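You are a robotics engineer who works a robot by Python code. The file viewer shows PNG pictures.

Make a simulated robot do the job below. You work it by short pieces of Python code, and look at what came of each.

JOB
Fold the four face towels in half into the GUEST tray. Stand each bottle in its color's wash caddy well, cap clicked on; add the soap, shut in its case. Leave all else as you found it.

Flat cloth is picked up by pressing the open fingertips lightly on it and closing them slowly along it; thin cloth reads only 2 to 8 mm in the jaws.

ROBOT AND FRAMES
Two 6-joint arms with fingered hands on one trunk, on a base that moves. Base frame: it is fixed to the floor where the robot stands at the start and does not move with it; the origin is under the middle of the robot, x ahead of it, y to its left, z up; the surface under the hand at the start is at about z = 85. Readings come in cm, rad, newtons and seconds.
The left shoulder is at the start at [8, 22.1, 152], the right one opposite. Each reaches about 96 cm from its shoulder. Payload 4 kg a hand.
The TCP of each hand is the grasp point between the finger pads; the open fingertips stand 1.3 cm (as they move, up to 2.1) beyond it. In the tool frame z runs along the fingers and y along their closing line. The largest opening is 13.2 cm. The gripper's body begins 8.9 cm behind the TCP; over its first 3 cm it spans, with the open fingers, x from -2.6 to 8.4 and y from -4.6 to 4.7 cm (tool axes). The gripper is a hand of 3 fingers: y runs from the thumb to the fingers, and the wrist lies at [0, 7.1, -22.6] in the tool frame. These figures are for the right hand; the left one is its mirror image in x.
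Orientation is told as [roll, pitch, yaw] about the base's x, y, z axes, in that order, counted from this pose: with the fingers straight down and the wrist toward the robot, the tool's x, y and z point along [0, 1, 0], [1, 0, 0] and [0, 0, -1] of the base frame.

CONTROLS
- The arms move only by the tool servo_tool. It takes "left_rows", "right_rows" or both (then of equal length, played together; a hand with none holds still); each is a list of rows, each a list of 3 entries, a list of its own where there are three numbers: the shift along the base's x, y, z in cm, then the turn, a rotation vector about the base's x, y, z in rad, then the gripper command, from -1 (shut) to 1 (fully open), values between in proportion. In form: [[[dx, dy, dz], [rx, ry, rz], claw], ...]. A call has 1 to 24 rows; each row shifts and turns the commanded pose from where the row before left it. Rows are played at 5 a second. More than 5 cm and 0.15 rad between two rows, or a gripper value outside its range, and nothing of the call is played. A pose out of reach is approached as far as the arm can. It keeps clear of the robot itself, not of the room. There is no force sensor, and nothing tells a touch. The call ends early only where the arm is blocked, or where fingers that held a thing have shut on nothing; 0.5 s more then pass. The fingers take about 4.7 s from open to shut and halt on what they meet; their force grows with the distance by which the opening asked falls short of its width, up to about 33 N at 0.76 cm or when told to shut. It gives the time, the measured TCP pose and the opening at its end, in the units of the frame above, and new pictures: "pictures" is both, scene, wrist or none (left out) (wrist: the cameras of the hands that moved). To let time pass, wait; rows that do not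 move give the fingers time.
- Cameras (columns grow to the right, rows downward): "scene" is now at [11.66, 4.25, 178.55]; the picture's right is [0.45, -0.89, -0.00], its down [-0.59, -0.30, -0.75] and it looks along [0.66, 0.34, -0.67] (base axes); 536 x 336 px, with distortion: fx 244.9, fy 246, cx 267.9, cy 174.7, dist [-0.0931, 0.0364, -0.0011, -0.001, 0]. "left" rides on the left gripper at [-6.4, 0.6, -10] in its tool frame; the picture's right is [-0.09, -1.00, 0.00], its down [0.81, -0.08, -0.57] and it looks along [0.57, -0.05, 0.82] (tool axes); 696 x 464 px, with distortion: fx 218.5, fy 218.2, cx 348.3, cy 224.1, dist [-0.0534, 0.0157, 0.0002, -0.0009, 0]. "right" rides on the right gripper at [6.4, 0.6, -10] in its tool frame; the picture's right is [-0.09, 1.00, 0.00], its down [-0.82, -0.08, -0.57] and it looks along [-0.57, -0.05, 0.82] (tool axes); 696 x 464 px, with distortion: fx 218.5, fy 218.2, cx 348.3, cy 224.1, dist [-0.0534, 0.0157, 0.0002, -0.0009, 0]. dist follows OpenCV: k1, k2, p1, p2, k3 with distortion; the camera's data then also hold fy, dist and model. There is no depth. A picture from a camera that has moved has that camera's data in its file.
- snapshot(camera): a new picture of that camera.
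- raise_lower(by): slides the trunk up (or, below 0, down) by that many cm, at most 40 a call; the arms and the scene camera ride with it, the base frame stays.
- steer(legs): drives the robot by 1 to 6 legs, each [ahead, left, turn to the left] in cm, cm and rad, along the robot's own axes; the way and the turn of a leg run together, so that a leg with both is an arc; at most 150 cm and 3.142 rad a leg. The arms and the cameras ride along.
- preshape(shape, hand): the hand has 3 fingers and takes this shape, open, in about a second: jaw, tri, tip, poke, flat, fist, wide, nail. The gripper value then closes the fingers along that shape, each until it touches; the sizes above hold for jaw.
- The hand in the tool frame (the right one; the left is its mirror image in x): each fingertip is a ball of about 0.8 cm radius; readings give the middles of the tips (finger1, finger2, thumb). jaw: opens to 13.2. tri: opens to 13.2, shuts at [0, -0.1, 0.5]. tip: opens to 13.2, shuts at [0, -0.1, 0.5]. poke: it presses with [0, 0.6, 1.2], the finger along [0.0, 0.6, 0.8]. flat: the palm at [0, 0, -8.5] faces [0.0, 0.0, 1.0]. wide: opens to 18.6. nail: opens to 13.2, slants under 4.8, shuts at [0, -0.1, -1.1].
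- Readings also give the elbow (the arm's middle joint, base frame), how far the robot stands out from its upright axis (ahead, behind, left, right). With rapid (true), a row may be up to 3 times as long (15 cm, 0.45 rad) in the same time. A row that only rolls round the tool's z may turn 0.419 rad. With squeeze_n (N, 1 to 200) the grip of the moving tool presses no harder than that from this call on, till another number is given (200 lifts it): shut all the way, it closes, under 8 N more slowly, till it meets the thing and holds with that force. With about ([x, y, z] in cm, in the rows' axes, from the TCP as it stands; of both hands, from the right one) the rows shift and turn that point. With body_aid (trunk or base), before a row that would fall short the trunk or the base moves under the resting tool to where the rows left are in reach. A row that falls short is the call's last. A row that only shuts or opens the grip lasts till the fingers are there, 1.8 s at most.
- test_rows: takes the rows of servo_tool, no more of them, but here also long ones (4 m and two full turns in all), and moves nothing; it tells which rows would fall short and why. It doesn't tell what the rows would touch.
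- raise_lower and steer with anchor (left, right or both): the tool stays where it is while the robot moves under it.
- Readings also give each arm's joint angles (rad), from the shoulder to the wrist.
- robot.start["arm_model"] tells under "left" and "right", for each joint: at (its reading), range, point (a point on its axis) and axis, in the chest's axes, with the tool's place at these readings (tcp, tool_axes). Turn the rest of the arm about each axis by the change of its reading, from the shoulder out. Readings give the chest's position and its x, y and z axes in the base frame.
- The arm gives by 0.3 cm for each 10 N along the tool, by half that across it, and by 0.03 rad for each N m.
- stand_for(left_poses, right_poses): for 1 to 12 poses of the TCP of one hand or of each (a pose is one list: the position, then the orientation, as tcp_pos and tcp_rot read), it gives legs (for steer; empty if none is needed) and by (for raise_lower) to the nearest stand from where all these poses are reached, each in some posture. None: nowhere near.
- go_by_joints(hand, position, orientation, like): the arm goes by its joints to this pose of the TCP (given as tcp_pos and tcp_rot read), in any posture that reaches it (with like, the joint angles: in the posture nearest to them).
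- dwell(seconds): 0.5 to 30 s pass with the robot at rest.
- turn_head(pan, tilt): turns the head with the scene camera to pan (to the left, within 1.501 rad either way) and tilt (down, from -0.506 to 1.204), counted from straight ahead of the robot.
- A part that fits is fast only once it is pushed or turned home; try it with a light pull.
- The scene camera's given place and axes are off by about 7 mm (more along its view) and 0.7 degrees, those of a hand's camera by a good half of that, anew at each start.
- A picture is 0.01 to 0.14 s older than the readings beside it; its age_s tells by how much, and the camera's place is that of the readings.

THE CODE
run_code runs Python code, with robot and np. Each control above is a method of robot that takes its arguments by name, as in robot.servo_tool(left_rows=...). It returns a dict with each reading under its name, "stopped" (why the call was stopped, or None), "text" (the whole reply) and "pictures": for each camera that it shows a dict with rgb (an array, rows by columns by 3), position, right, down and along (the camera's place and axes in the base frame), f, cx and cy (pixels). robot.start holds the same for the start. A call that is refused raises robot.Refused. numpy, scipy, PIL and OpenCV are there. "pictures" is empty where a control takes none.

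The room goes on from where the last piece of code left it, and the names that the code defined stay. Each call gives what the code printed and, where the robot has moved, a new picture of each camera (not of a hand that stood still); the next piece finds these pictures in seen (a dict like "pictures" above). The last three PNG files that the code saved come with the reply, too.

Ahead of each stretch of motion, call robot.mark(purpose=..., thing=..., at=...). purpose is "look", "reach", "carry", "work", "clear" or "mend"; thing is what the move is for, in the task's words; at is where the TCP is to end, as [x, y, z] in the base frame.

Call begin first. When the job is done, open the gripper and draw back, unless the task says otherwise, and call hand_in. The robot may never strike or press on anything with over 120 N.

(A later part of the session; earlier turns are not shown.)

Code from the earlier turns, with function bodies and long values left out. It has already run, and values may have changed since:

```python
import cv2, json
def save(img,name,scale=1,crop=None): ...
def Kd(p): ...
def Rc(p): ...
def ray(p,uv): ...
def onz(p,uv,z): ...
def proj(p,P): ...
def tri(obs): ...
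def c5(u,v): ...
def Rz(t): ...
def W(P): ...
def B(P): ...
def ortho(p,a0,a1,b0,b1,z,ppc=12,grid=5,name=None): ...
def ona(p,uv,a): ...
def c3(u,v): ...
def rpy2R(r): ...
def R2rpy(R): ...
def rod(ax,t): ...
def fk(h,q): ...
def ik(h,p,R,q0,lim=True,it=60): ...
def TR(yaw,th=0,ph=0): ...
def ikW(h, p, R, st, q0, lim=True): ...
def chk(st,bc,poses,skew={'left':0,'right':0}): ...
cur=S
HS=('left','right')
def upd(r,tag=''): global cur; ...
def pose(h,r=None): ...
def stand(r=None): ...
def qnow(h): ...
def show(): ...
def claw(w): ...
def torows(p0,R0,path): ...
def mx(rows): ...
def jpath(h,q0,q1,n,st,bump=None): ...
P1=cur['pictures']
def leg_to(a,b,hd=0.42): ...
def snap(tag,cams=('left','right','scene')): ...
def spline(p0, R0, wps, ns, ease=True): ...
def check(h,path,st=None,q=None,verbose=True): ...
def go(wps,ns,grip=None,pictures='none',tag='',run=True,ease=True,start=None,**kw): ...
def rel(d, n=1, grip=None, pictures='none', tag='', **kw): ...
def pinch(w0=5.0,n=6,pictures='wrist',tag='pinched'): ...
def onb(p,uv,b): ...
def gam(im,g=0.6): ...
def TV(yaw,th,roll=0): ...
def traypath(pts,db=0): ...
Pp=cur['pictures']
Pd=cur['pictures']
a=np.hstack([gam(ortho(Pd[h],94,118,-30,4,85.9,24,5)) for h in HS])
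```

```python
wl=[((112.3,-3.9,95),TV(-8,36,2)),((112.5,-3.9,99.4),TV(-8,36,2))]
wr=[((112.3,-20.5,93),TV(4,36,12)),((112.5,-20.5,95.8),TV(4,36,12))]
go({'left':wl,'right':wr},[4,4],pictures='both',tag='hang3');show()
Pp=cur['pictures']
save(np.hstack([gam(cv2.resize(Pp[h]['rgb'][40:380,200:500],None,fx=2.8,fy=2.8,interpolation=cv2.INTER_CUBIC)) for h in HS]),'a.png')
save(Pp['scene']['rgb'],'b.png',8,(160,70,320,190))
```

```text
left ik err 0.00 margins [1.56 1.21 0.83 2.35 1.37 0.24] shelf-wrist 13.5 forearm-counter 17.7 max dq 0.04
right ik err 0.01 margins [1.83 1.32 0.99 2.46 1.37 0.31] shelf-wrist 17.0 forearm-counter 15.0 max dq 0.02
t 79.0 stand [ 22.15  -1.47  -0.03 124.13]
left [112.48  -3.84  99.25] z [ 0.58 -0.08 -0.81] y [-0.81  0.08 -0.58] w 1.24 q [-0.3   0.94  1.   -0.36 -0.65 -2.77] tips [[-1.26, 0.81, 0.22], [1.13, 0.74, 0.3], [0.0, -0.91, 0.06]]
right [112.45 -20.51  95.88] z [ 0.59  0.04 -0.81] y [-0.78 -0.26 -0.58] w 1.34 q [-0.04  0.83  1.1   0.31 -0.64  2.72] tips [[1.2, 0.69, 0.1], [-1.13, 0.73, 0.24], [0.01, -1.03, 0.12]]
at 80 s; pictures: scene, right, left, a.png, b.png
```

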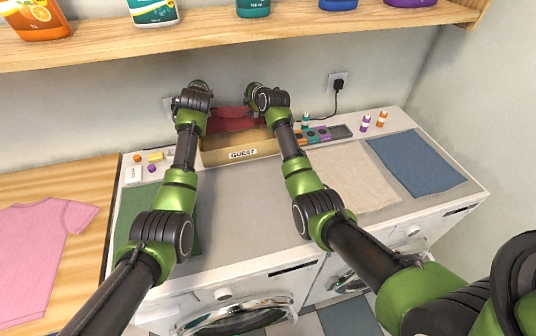

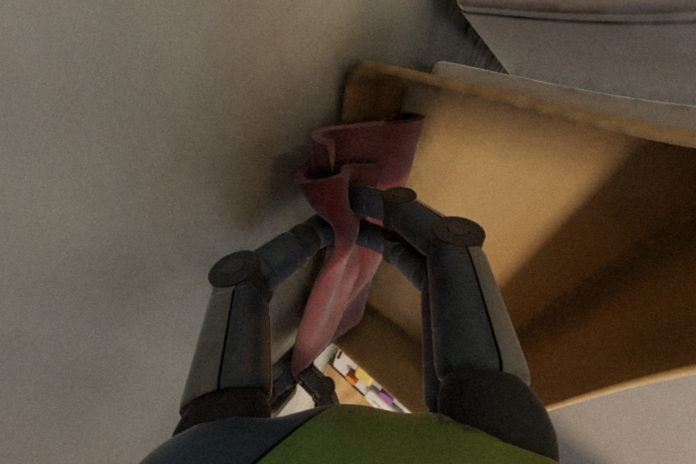

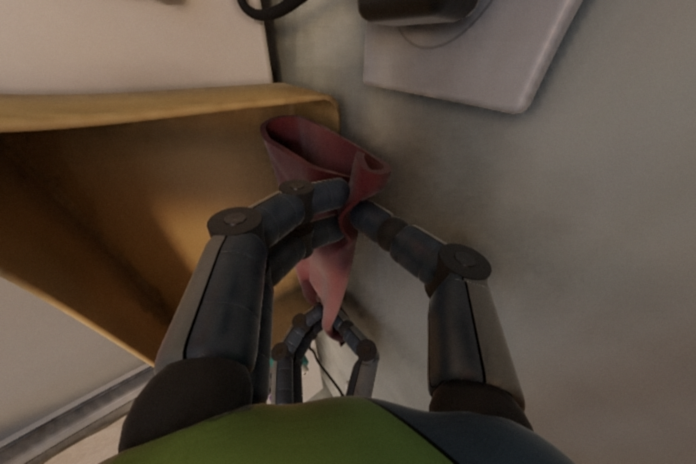

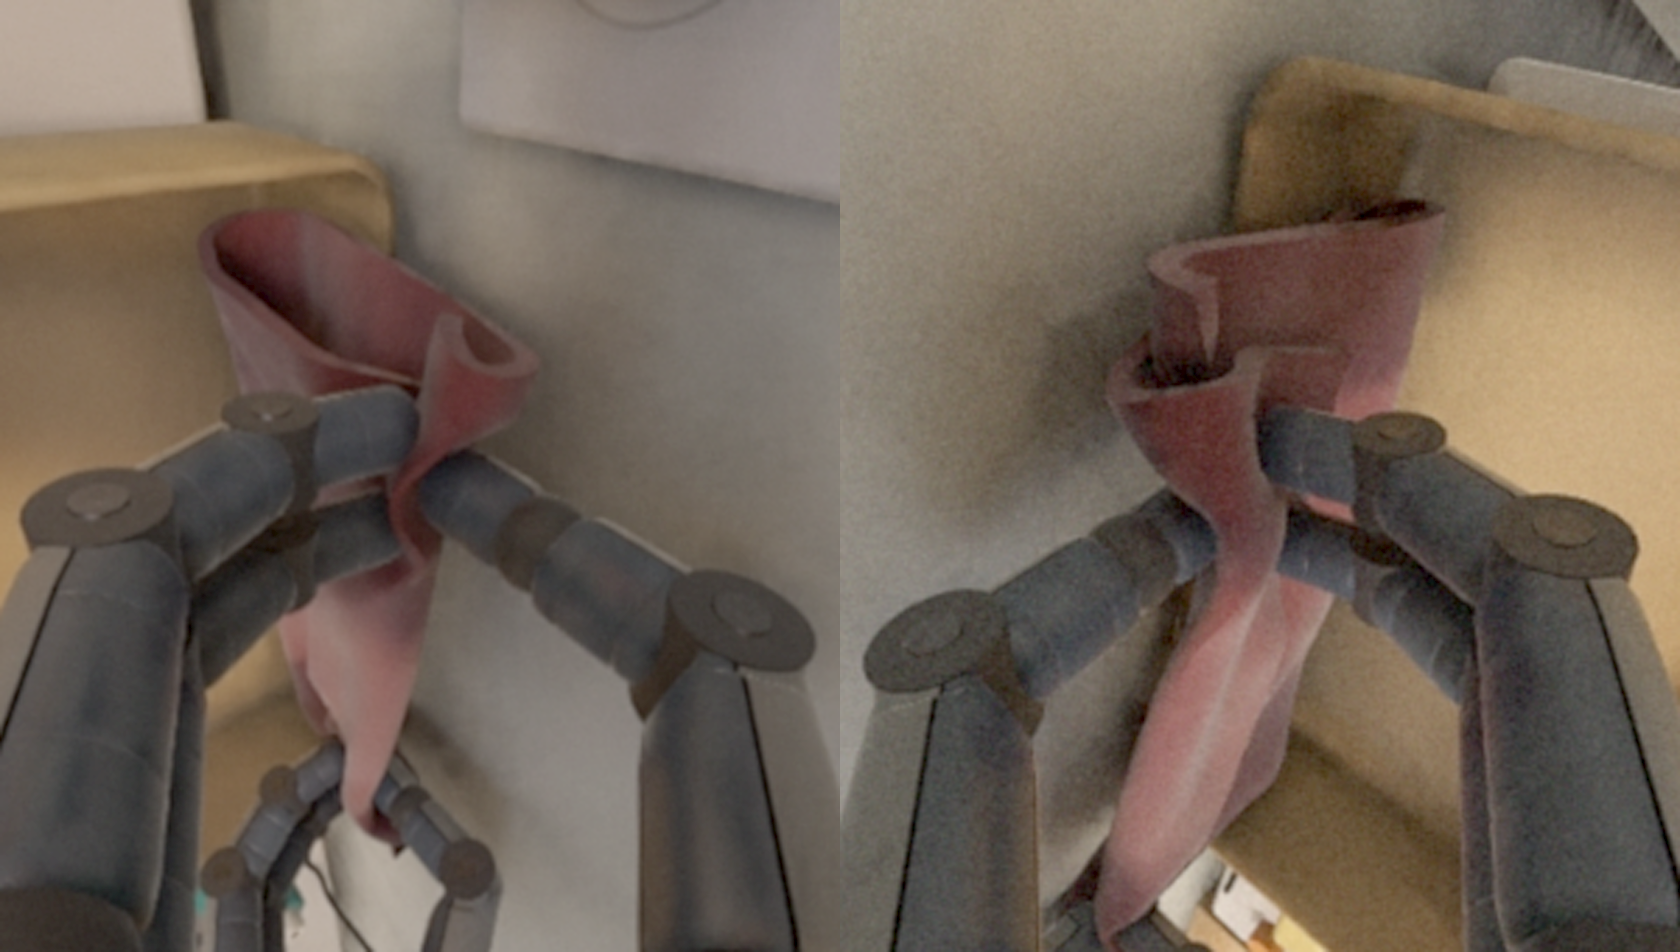

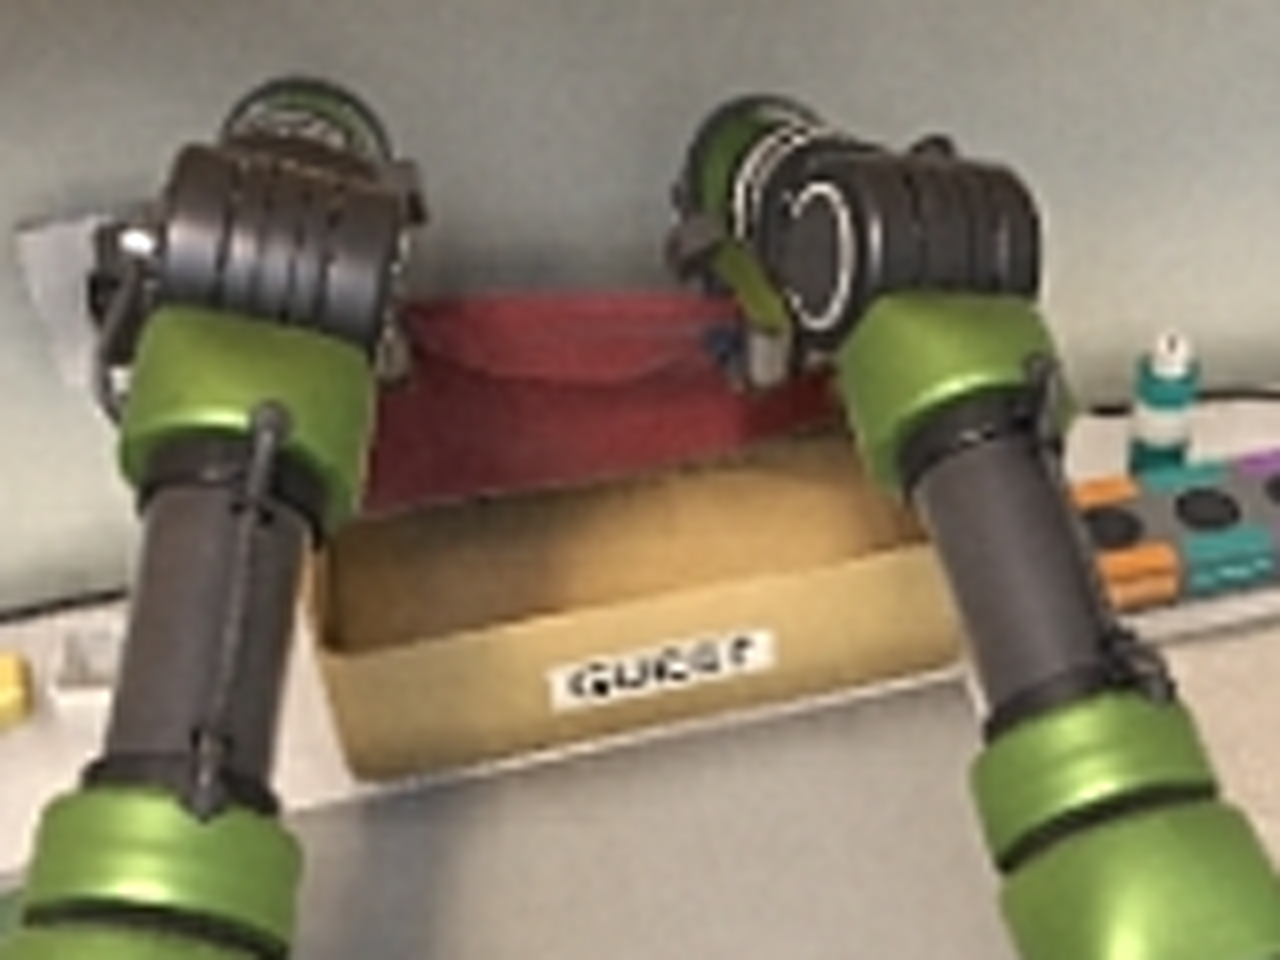

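```python
for a_,b_ in (((266,128),(363,320)),((314,300),(423,116))):
    X,e=tri([(Pp['left'],a_),(Pp['right'],b_)]);print(W(X),e)
wl=[((112.2,-3.9,97.4),TV(-8,32,2)),((108,-3.9,92.8),TV(-8,18,2)),((103.3,-3.9,87.6),TV(-8,4,2))]
wr=[((112.2,-20.5,93.9),TV(4,32,12)),((109.6,-20.5,90.8),TV(4,18,12)),((106.6,-20.5,87.6),TV(4,6,12))]
go({'left':wl,'right':wr},[3,5,6],pictures='both',tag='laid4');show()
Pd=cur['pictures']
a=np.hstack([gam(ortho(Pd[h],94,118,-30,4,85.9,24,5)) for h in HS]);save(a,'a.png')
```

```text
[111.48  -1.52  88.97] [array([-6.2,  0.7]), array([-3.3, -1.4])]
[112.62 -25.39  89.94] [array([-4.3,  1.2]), array([-10.4,  -2.2])]
left ik err 0.00 margins [1.54 1.17 0.75 2.5  0.98 0.15] shelf-wrist 13.7 forearm-counter 20.9 max dq 0.05
right ik err 0.00 margins [1.82 1.18 0.74 2.54 1.01 0.18] shelf-wrist 16.8 forearm-counter 17.2 max dq 0.05
t 83.7 stand [ 22.15  -1.47  -0.03 124.13]
left [103.43  -3.91  87.83] z [ 0.08 -0.01 -1.  ] y [-0.99  0.11 -0.08] w 1.11 q [-0.32  0.97  0.83 -0.19 -1.04 -2.87] tips [[-1.19, 0.91, 0.32], [1.13, 0.74, 0.3], [0.03, -0.9, 0.11]]
right [106.72 -20.52  87.6 ] z [ 0.11  0.01 -0.99] y [-0.95 -0.28 -0.1 ] w 1.26 q [-0.05  0.98  0.79  0.21 -0.99  2.83] tips [[1.19, 0.78, 0.27], [-1.22, 0.82, 0.3], [-0.08, -0.87, -0.01]]
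at 84 s; pictures: scene, right, left, a.png
```

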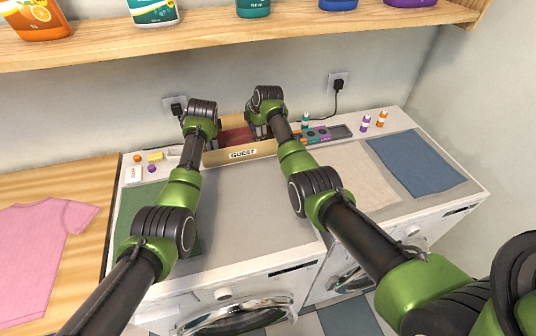

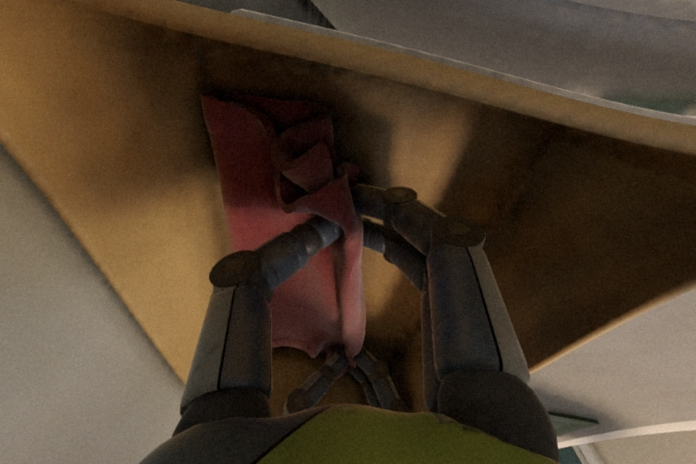

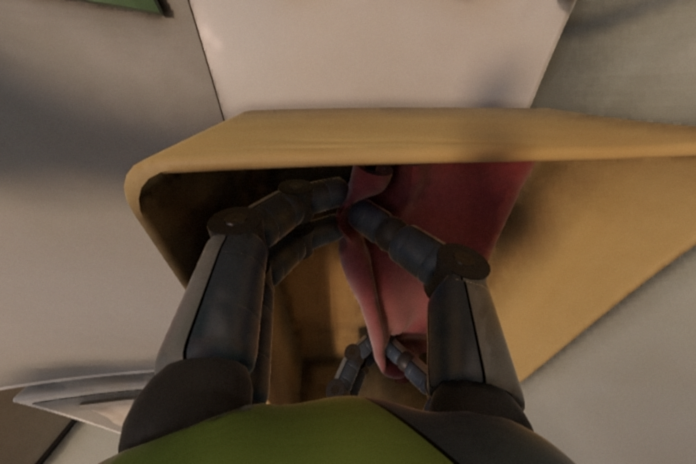

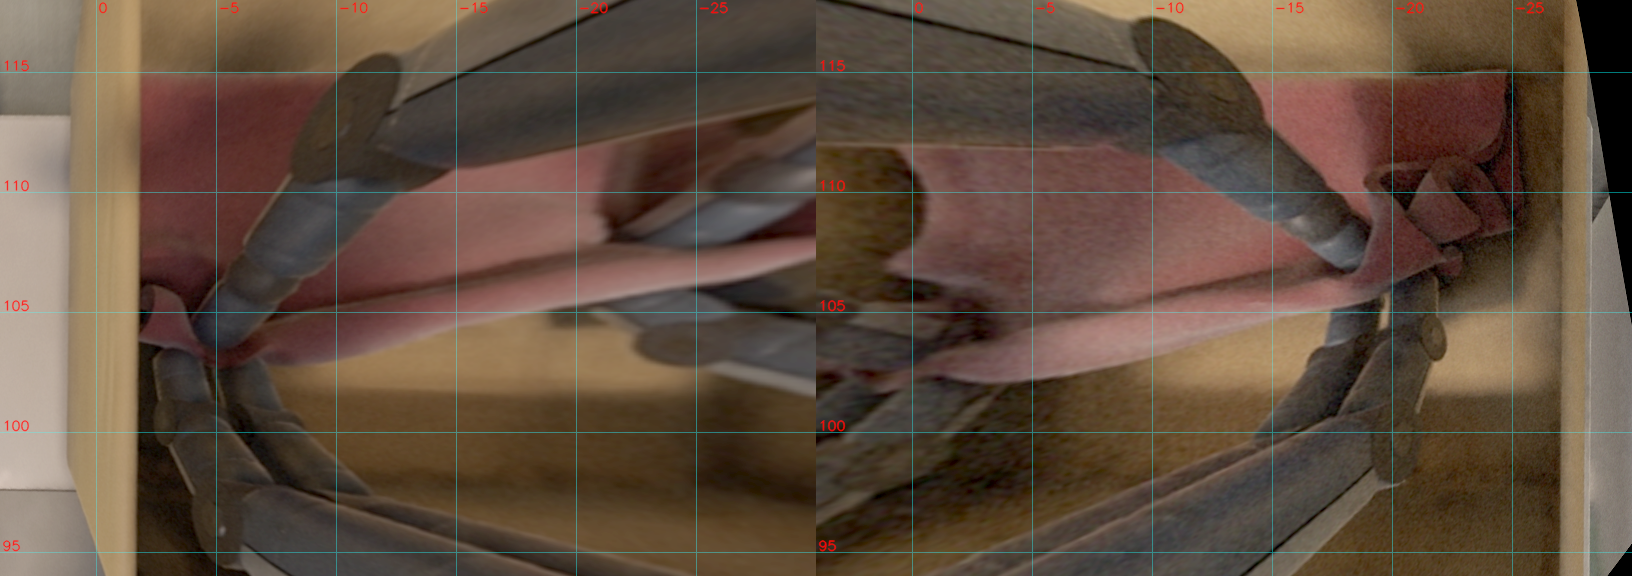

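```python
def avgsnap(c,n=4):
    ps=[robot.snapshot(camera=c)['pictures'][c] for i in range(n)]
    p=dict(ps[-1]);p['rgb']=np.mean([q['rgb'].astype(float) for q in ps],0).round().astype(np.uint8);return p
Pd={h:avgsnap(h) for h in HS}
save(gam(cv2.resize(Pd['right']['rgb'][80:400,190:450],None,fx=4,fy=4,interpolation=cv2.INTER_CUBIC),0.45),'a.png')
save(gam(cv2.resize(Pd['left']['rgb'][140:410,280:540],None,fx=4,fy=4,interpolation=cv2.INTER_CUBIC),0.5),'b.png')
```

```text
at 84 s; pictures: a.png, b.png
```

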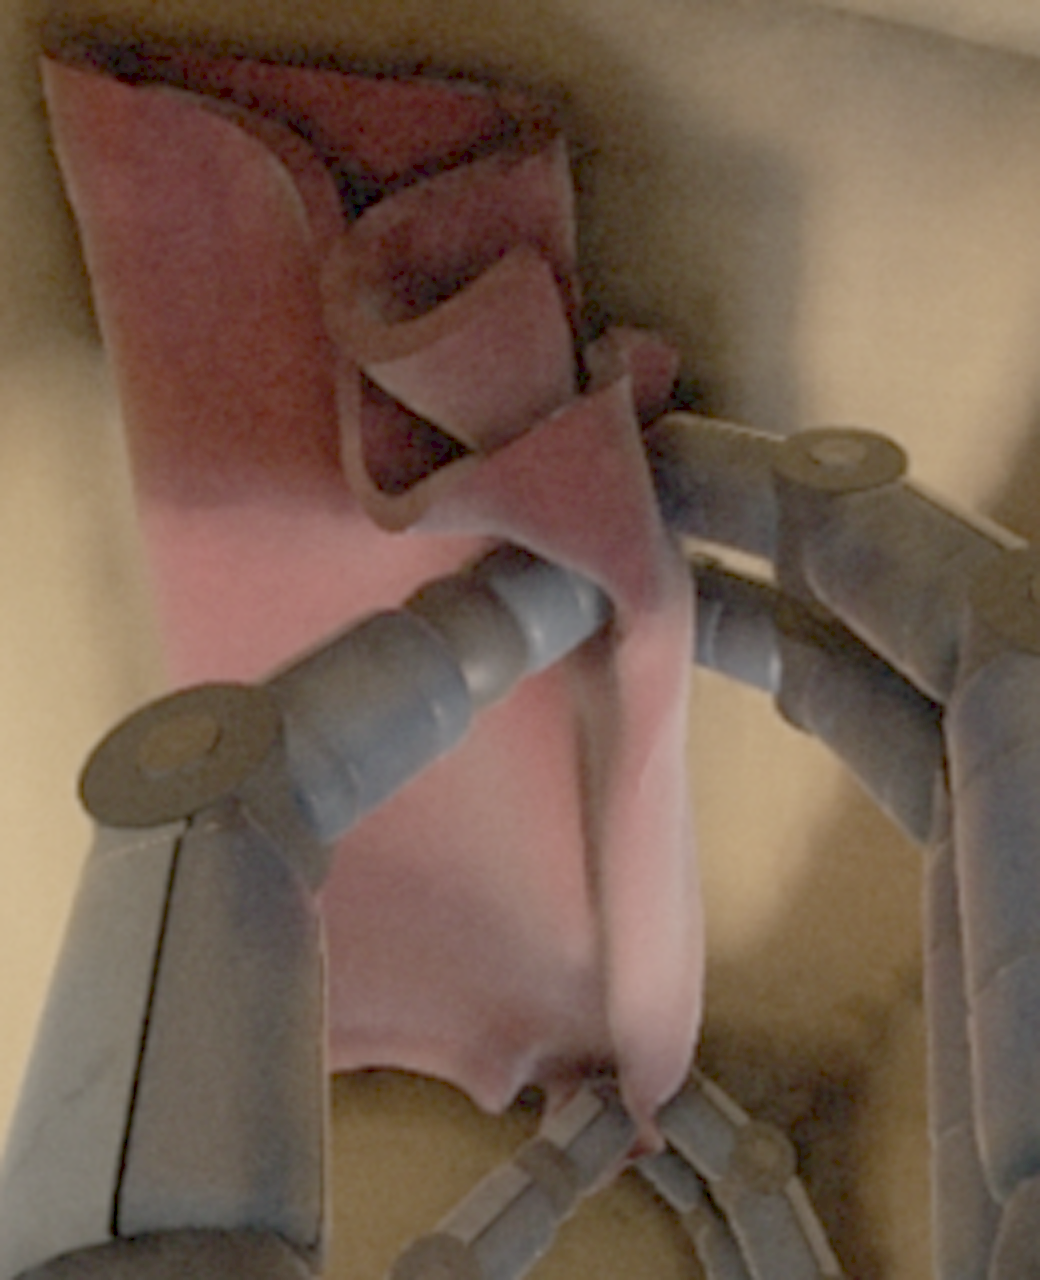

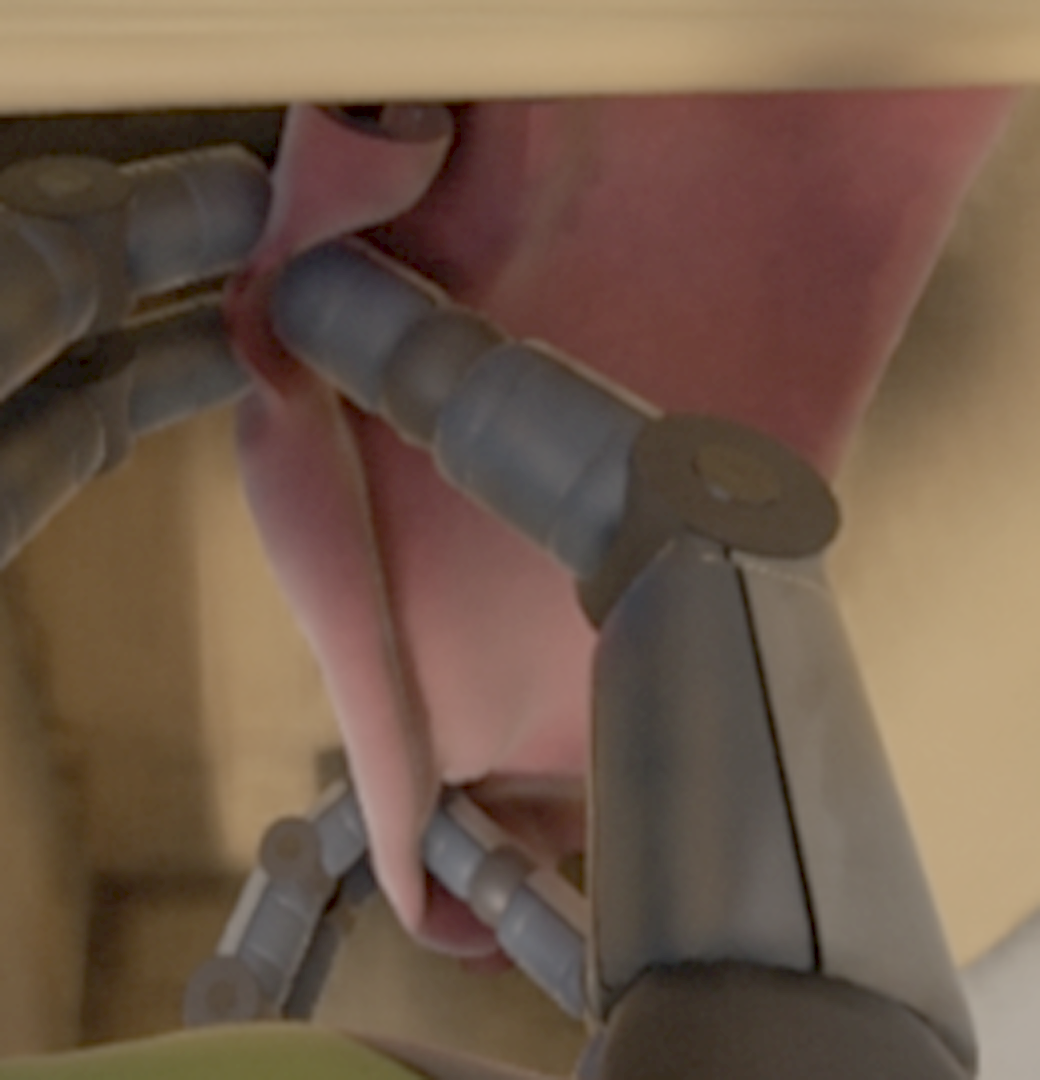

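```python
wl=[((102.8,-3.9,90.3),TV(-8,6,2)),((103.8,-3.9,88.9),TV(-8,6,2)),((105.3,-3.9,87.8),TV(-8,6,2))]
wr=[((105.3,-20.5,90.3),TV(4,6,12)),((106.2,-20.5,88.9),TV(4,6,12)),((107.6,-20.5,87.8),TV(4,7,12))]
go({'left':wl,'right':wr},[4,3,3],pictures='wrist',tag='laid5');show()
Pd={h:avgsnap(h) for h in HS}
save(np.hstack([gam(cv2.resize(Pd[h]['rgb'][80:410,220:490],None,fx=3,fy=3,interpolation=cv2.INTER_CUBIC),0.5) for h in HS]),'a.png')
```

```text
left ik err 0.01 margins [1.54 1.11 0.62 2.65 0.9  0.13] shelf-wrist 15.0 forearm-counter 20.7 max dq 0.07
right ik err 0.01 margins [1.82 1.14 0.68 2.65 0.9  0.15] shelf-wrist 14.9 forearm-counter 20.5 max dq 0.06
t 86.1 stand [ 22.15  -1.47  -0.03 124.13]
left [105.23  -3.88  87.91] z [ 0.1  -0.01 -0.99] y [-0.99  0.1  -0.1 ] w 1.09 q [-0.31  1.03  0.7  -0.21 -0.95 -2.85] tips [[-1.19, 0.91, 0.32], [1.13, 0.74, 0.3], [0.03, -0.9, 0.11]]
right [107.5  -20.57  87.9 ] z [ 0.12  0.01 -0.99] y [-0.95 -0.28 -0.12] w 1.26 q [-0.05  1.    0.75  0.21 -0.96  2.82] tips [[1.19, 0.78, 0.27], [-1.22, 0.82, 0.3], [-0.08, -0.87, -0.01]]
at 86 s; pictures: scene, right, left, a.png
```

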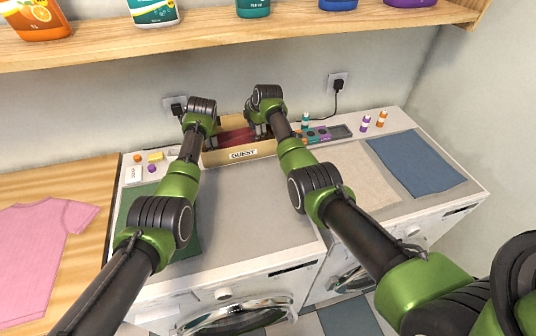

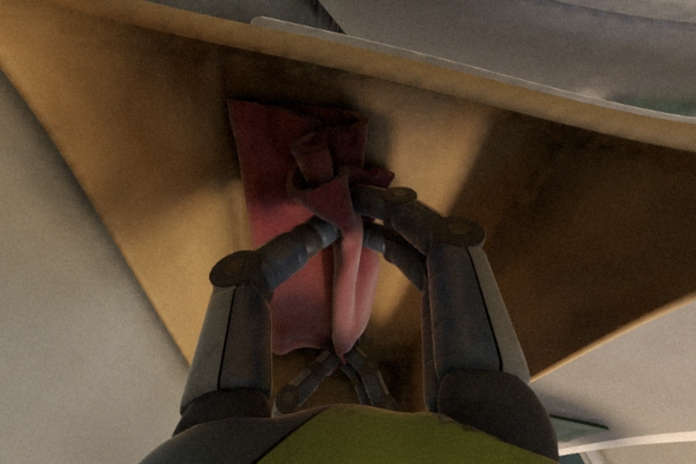

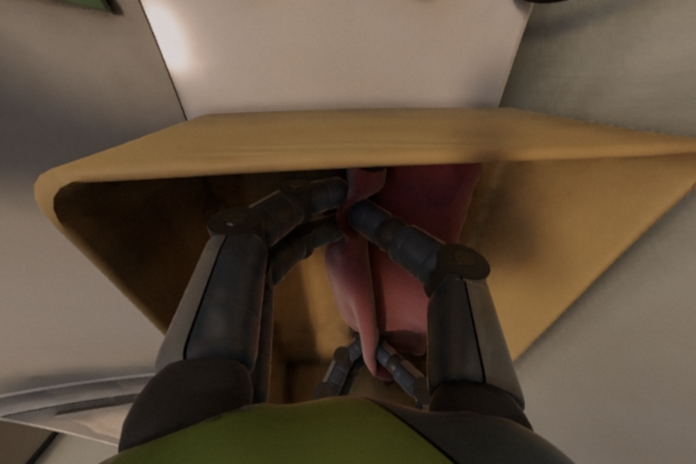

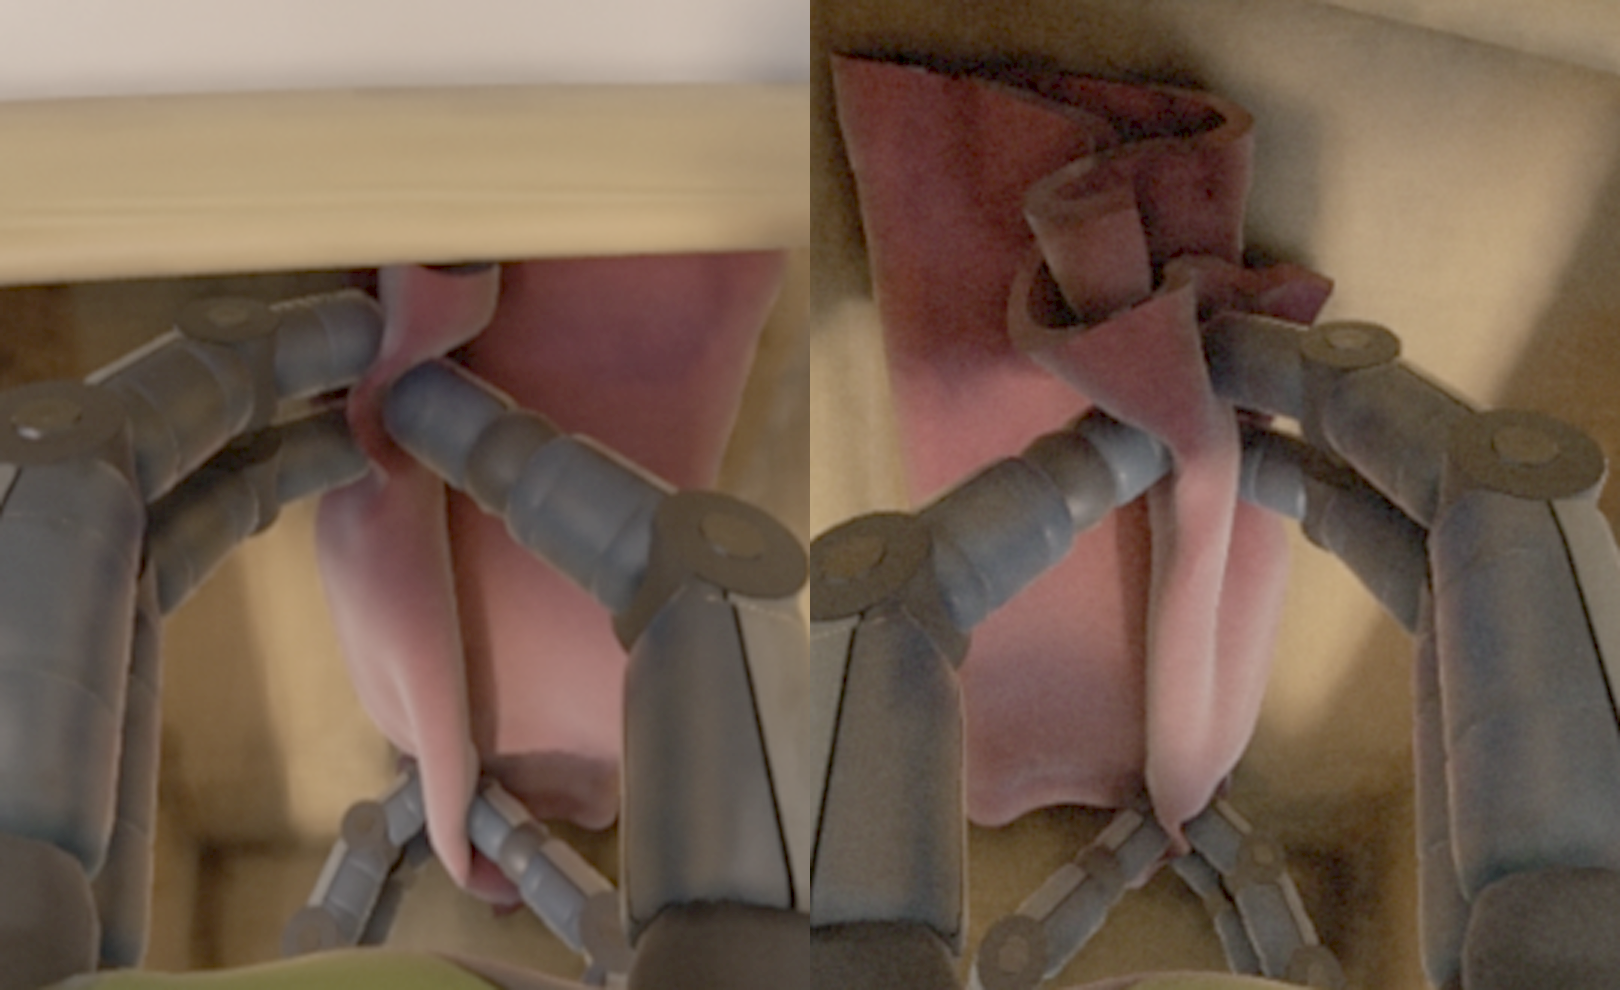

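```python
wl=[((104.8,-3.9,87.55),TV(-8,10,2)),((104.3,-3.9,87.45),TV(-8,12,2)),((104,-4.5,95),TV(-8,14,2)),((97,-4.5,101),TV(-8,16,2))]
wr=[((106.2,-20.5,87.55),TV(4,14,12)),((104.5,-20.7,87.6),TV(4,15,12)),((104.3,-22,95),TV(4,15,12)),((97,-22.7,101),TV(4,16,12))]
gl=[claw(w) for w in (1.6,2.0,2.4,2.8,3.1,3.4)]+[claw(3.4)]*13
gr=[claw(w) for w in (1.8,2.3,2.8,3.3,3.7,4.0)]+[claw(4.0)]*13
go({'left':wl,'right':wr},[5,5,5,4],grip={'left':gl,'right':gr},pictures='both',tag='out2');show()
Pd={h:avgsnap(h) for h in HS}
a=np.hstack([gam(ortho(Pd[h],94,118,-30,4,86.2,24,5)) for h in HS]);save(a,'a.png')
save(np.hstack([gam(cv2.resize(Pd['left']['rgb'][60:320,300:520],None,fx=3.7,fy=3.7,interpolation=cv2.INTER_CUBIC)),gam(cv2.resize(Pd['right']['rgb'][60:320,180:400],None,fx=3.7,fy=3.7,interpolation=cv2.INTER_CUBIC))]),'b.png')
```

```text
left ik err 0.01 margins [1.48 1.12 0.64 2.61 0.65 0.1 ] shelf-wrist 9.3 forearm-counter 16.3 max dq 0.15
right ik err 0.01 margins [1.82 1.17 0.73 2.64 0.58 0.11] shelf-wrist 9.2 forearm-counter 14.2 max dq 0.14
t 90.3 stand [ 22.15  -1.47  -0.03 124.13]
left [ 97.04  -4.24 100.76] z [ 0.27 -0.04 -0.96] y [-0.96  0.1  -0.27] w 3.32 q [-0.38  0.8   1.51 -0.25 -1.36 -2.91] tips [[-1.21, 2.41, 0.54], [1.18, 2.44, 0.51], [-0.09, -2.68, 0.3]]
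right [ 97.01 -23.01 100.82] z [ 0.27  0.02 -0.96] y [-0.93 -0.27 -0.27] w 3.99 q [-0.01  0.73  1.65  0.21 -1.42  2.9 ] tips [[1.24, 2.85, 0.52], [-1.21, 2.77, 0.48], [0.03, -2.86, 0.43]]
at 90 s; pictures: scene, right, left, a.png, b.png
```

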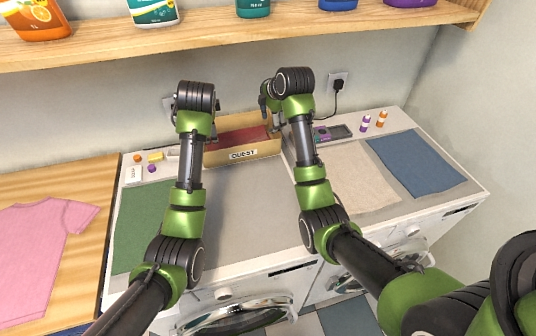

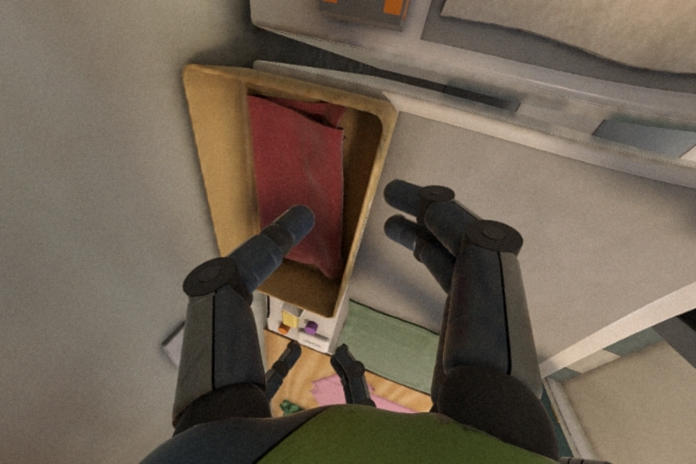

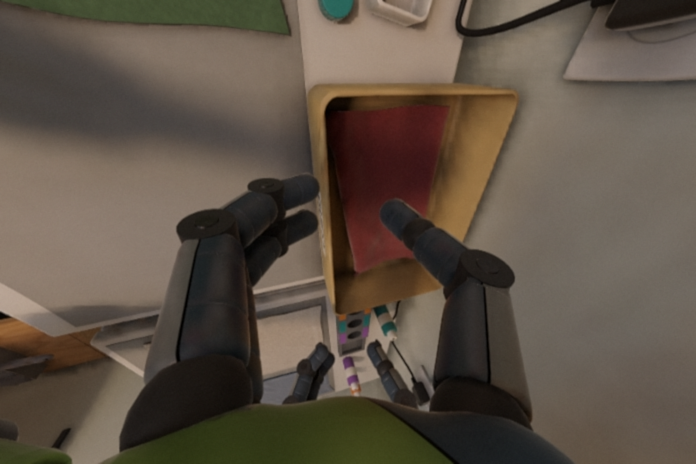

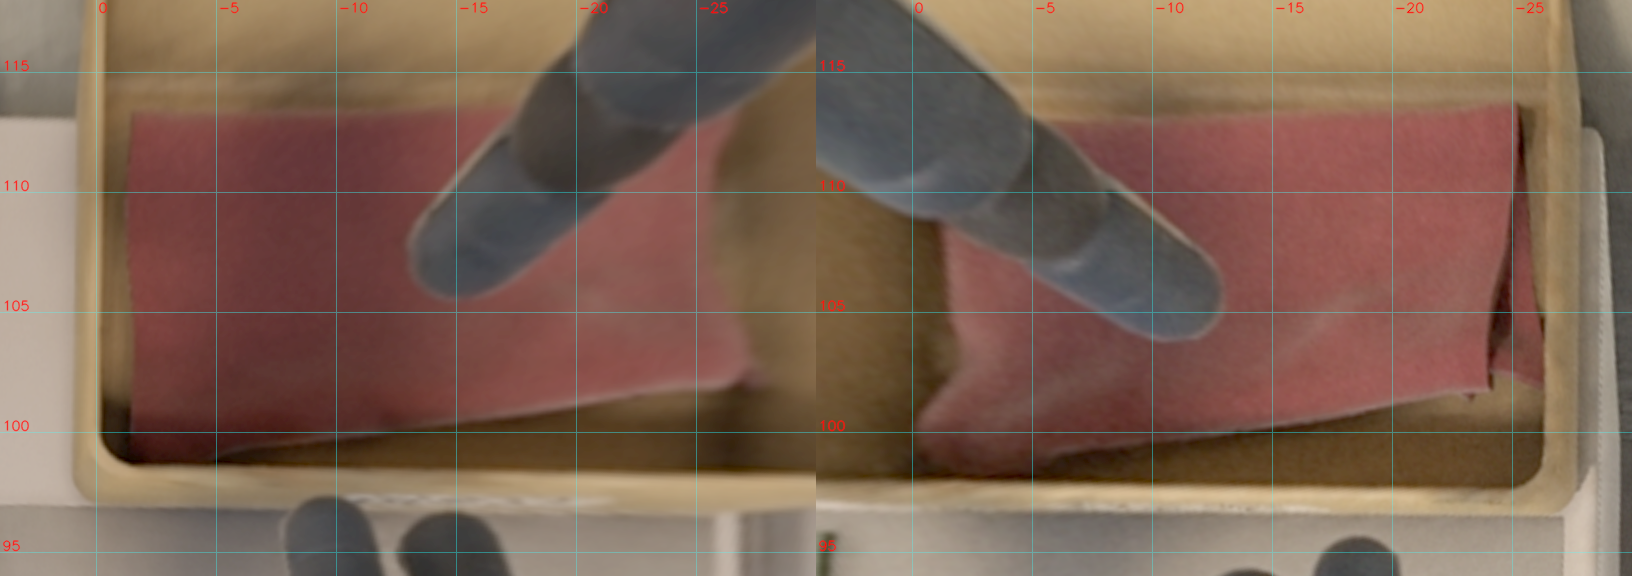

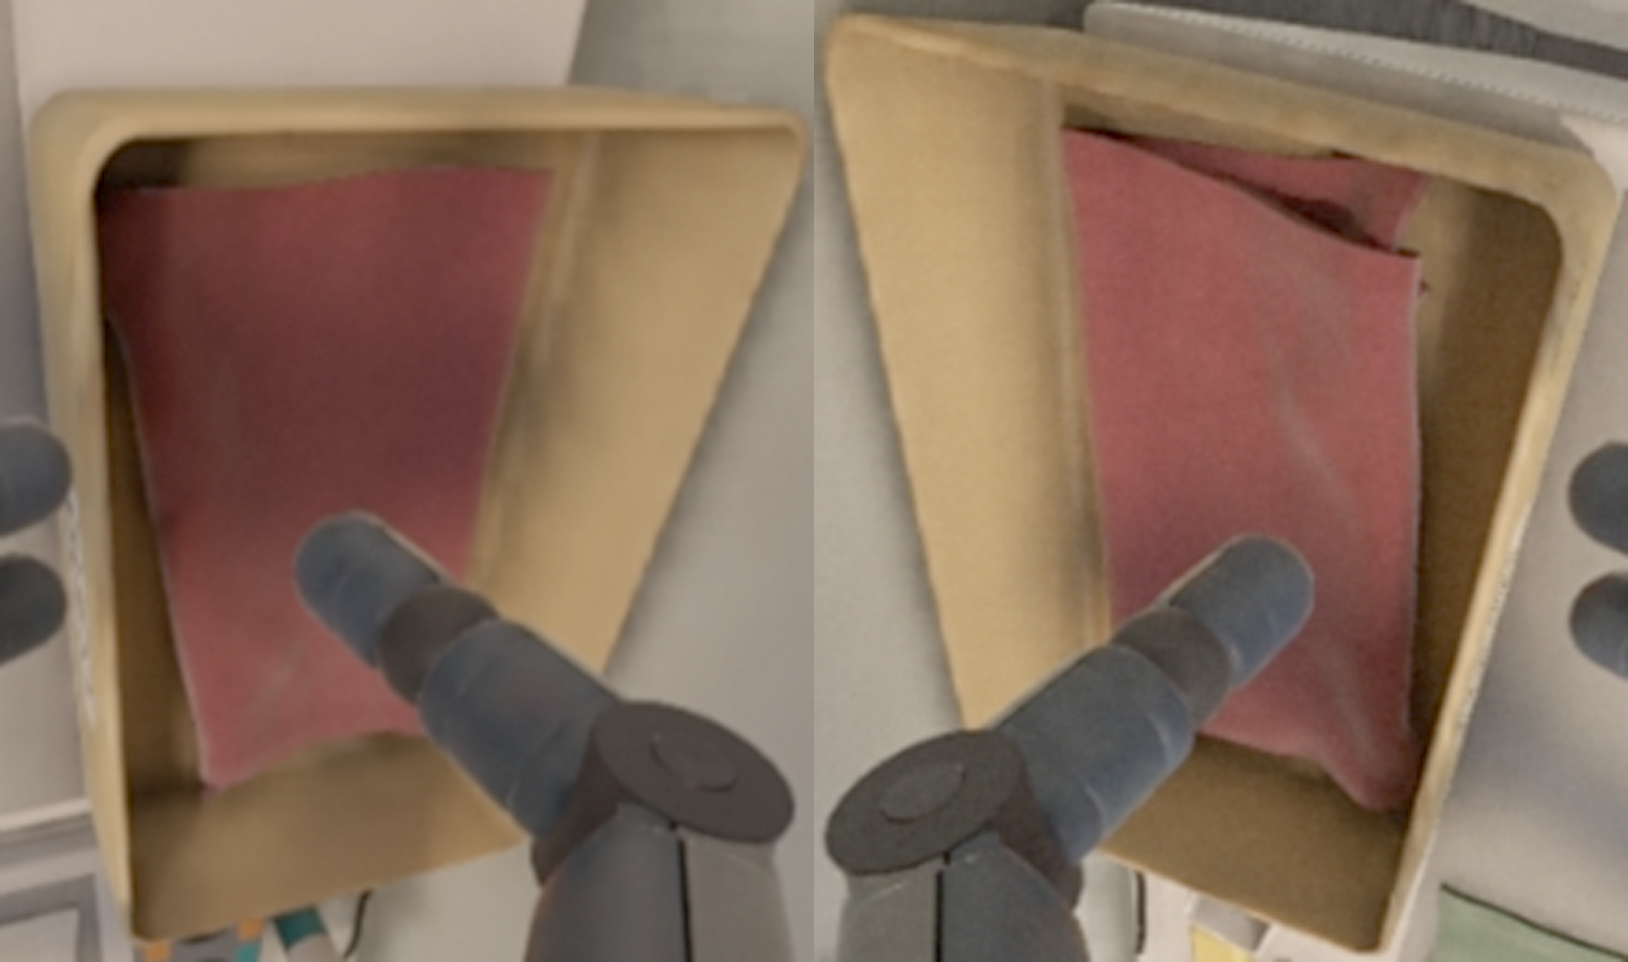

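```python
sc1=P1['scene']
print('basket foot',W(onz(sc1,[(150,293),(185,297),(125,285)],0)).round(1).tolist(),'rim z30',W(onz(sc1,[(150,283),(190,286)],30)).round(1).tolist())
save(sc1['rgb'],'a.png',6,(80,240,280,336))
ortho(P1['right'],-40,80,-10,140,0,7,10,'o1.png')
```

```text
basket foot [[79.1, 88.5, 0.0], [78.2, 61.9, 0.0], [83.4, 109.9, 0.0]] rim z30 [[73.9, 75.8, 30.0], [73.9, 50.1, 30.0]]
at 90 s; pictures: a.png, o1.png
```

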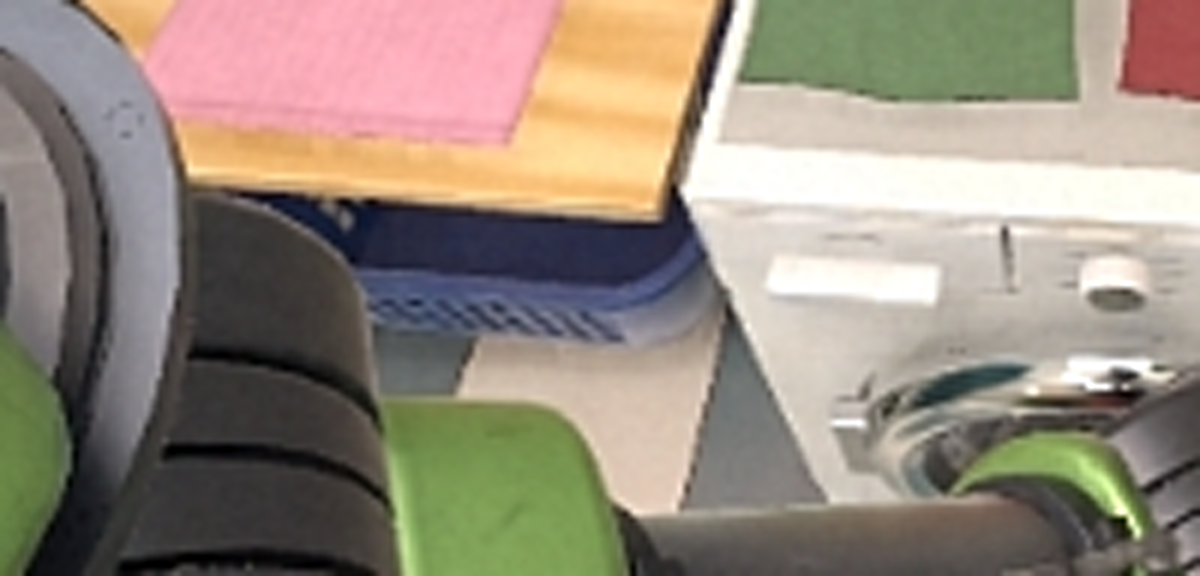

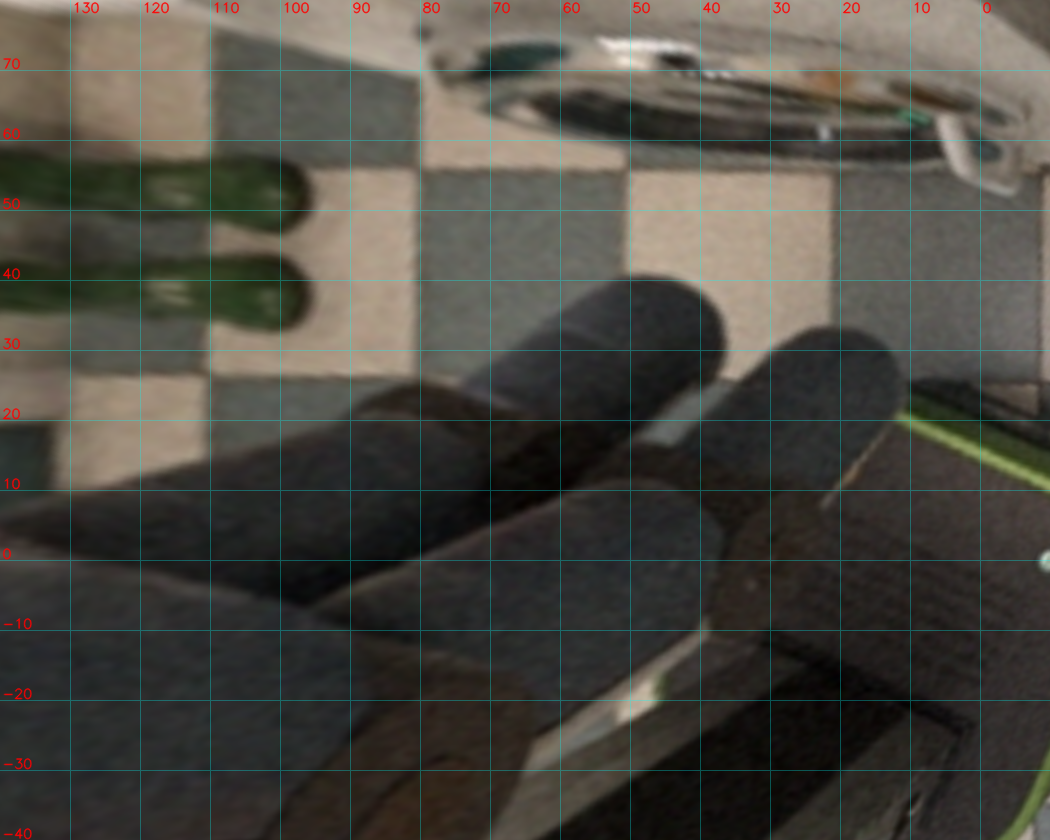

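```python
robot.mark(purpose="reach",thing="green face towel",at=B([80.6,17.7,86.4]).tolist())
db=37.5-stand()[1]
go({'left':[((89,-8,98),TR(178,7)),((80.6,26.8-db,92),TR(180,0))],'right':[((89,-26.3,98),TR(189,7)),((80.6,8.6-db,92),TR(184,0))]},[5,6],grip={h:claw(4.4) for h in HS})
upd(robot.steer(legs=[leg_to(22.0,37.5,cur['robot x, y, heading'][2])]),'standG');show()
Pg=snap('green',HS)
a=np.hstack([gam(ortho(Pg[h],60,102,0,35,85.45,22,5),0.8) for h in HS]);save(a,'a.png')
```

```text
left ik err 0.00 margins [1.24 1.36 0.92 2.46 0.33 0.11] shelf-wrist 10.4 forearm-counter 12.0 max dq 0.06
right ik err 0.01 margins [1.73 1.43 0.57 2.65 0.26 0.01] shelf-wrist 10.2 forearm-counter 9.6 max dq 0.06
t 96.9 stand [ 22.2   37.31  -0.03 124.13]
left [80.48 27.09 92.01] z [ 0.  0. -1.] y [-1.   -0.01 -0.  ] w 4.28 q [-0.62  0.61  1.67 -0.41 -1.67 -2.66] tips [[-1.14, 2.97, 0.47], [1.18, 2.98, 0.51], [0.1, -3.1, 0.49]]
right [80.64  8.84 92.06] z [ 0.  0. -1.] y [-1.   -0.07 -0.  ] w 4.37 q [ 0.12  0.42  2.    0.14 -1.73  2.99] tips [[1.3, 3.07, 0.44], [-1.17, 2.99, 0.51], [0.05, -3.06, 0.48]]
at 97 s; pictures: scene, right, left, a.png
```

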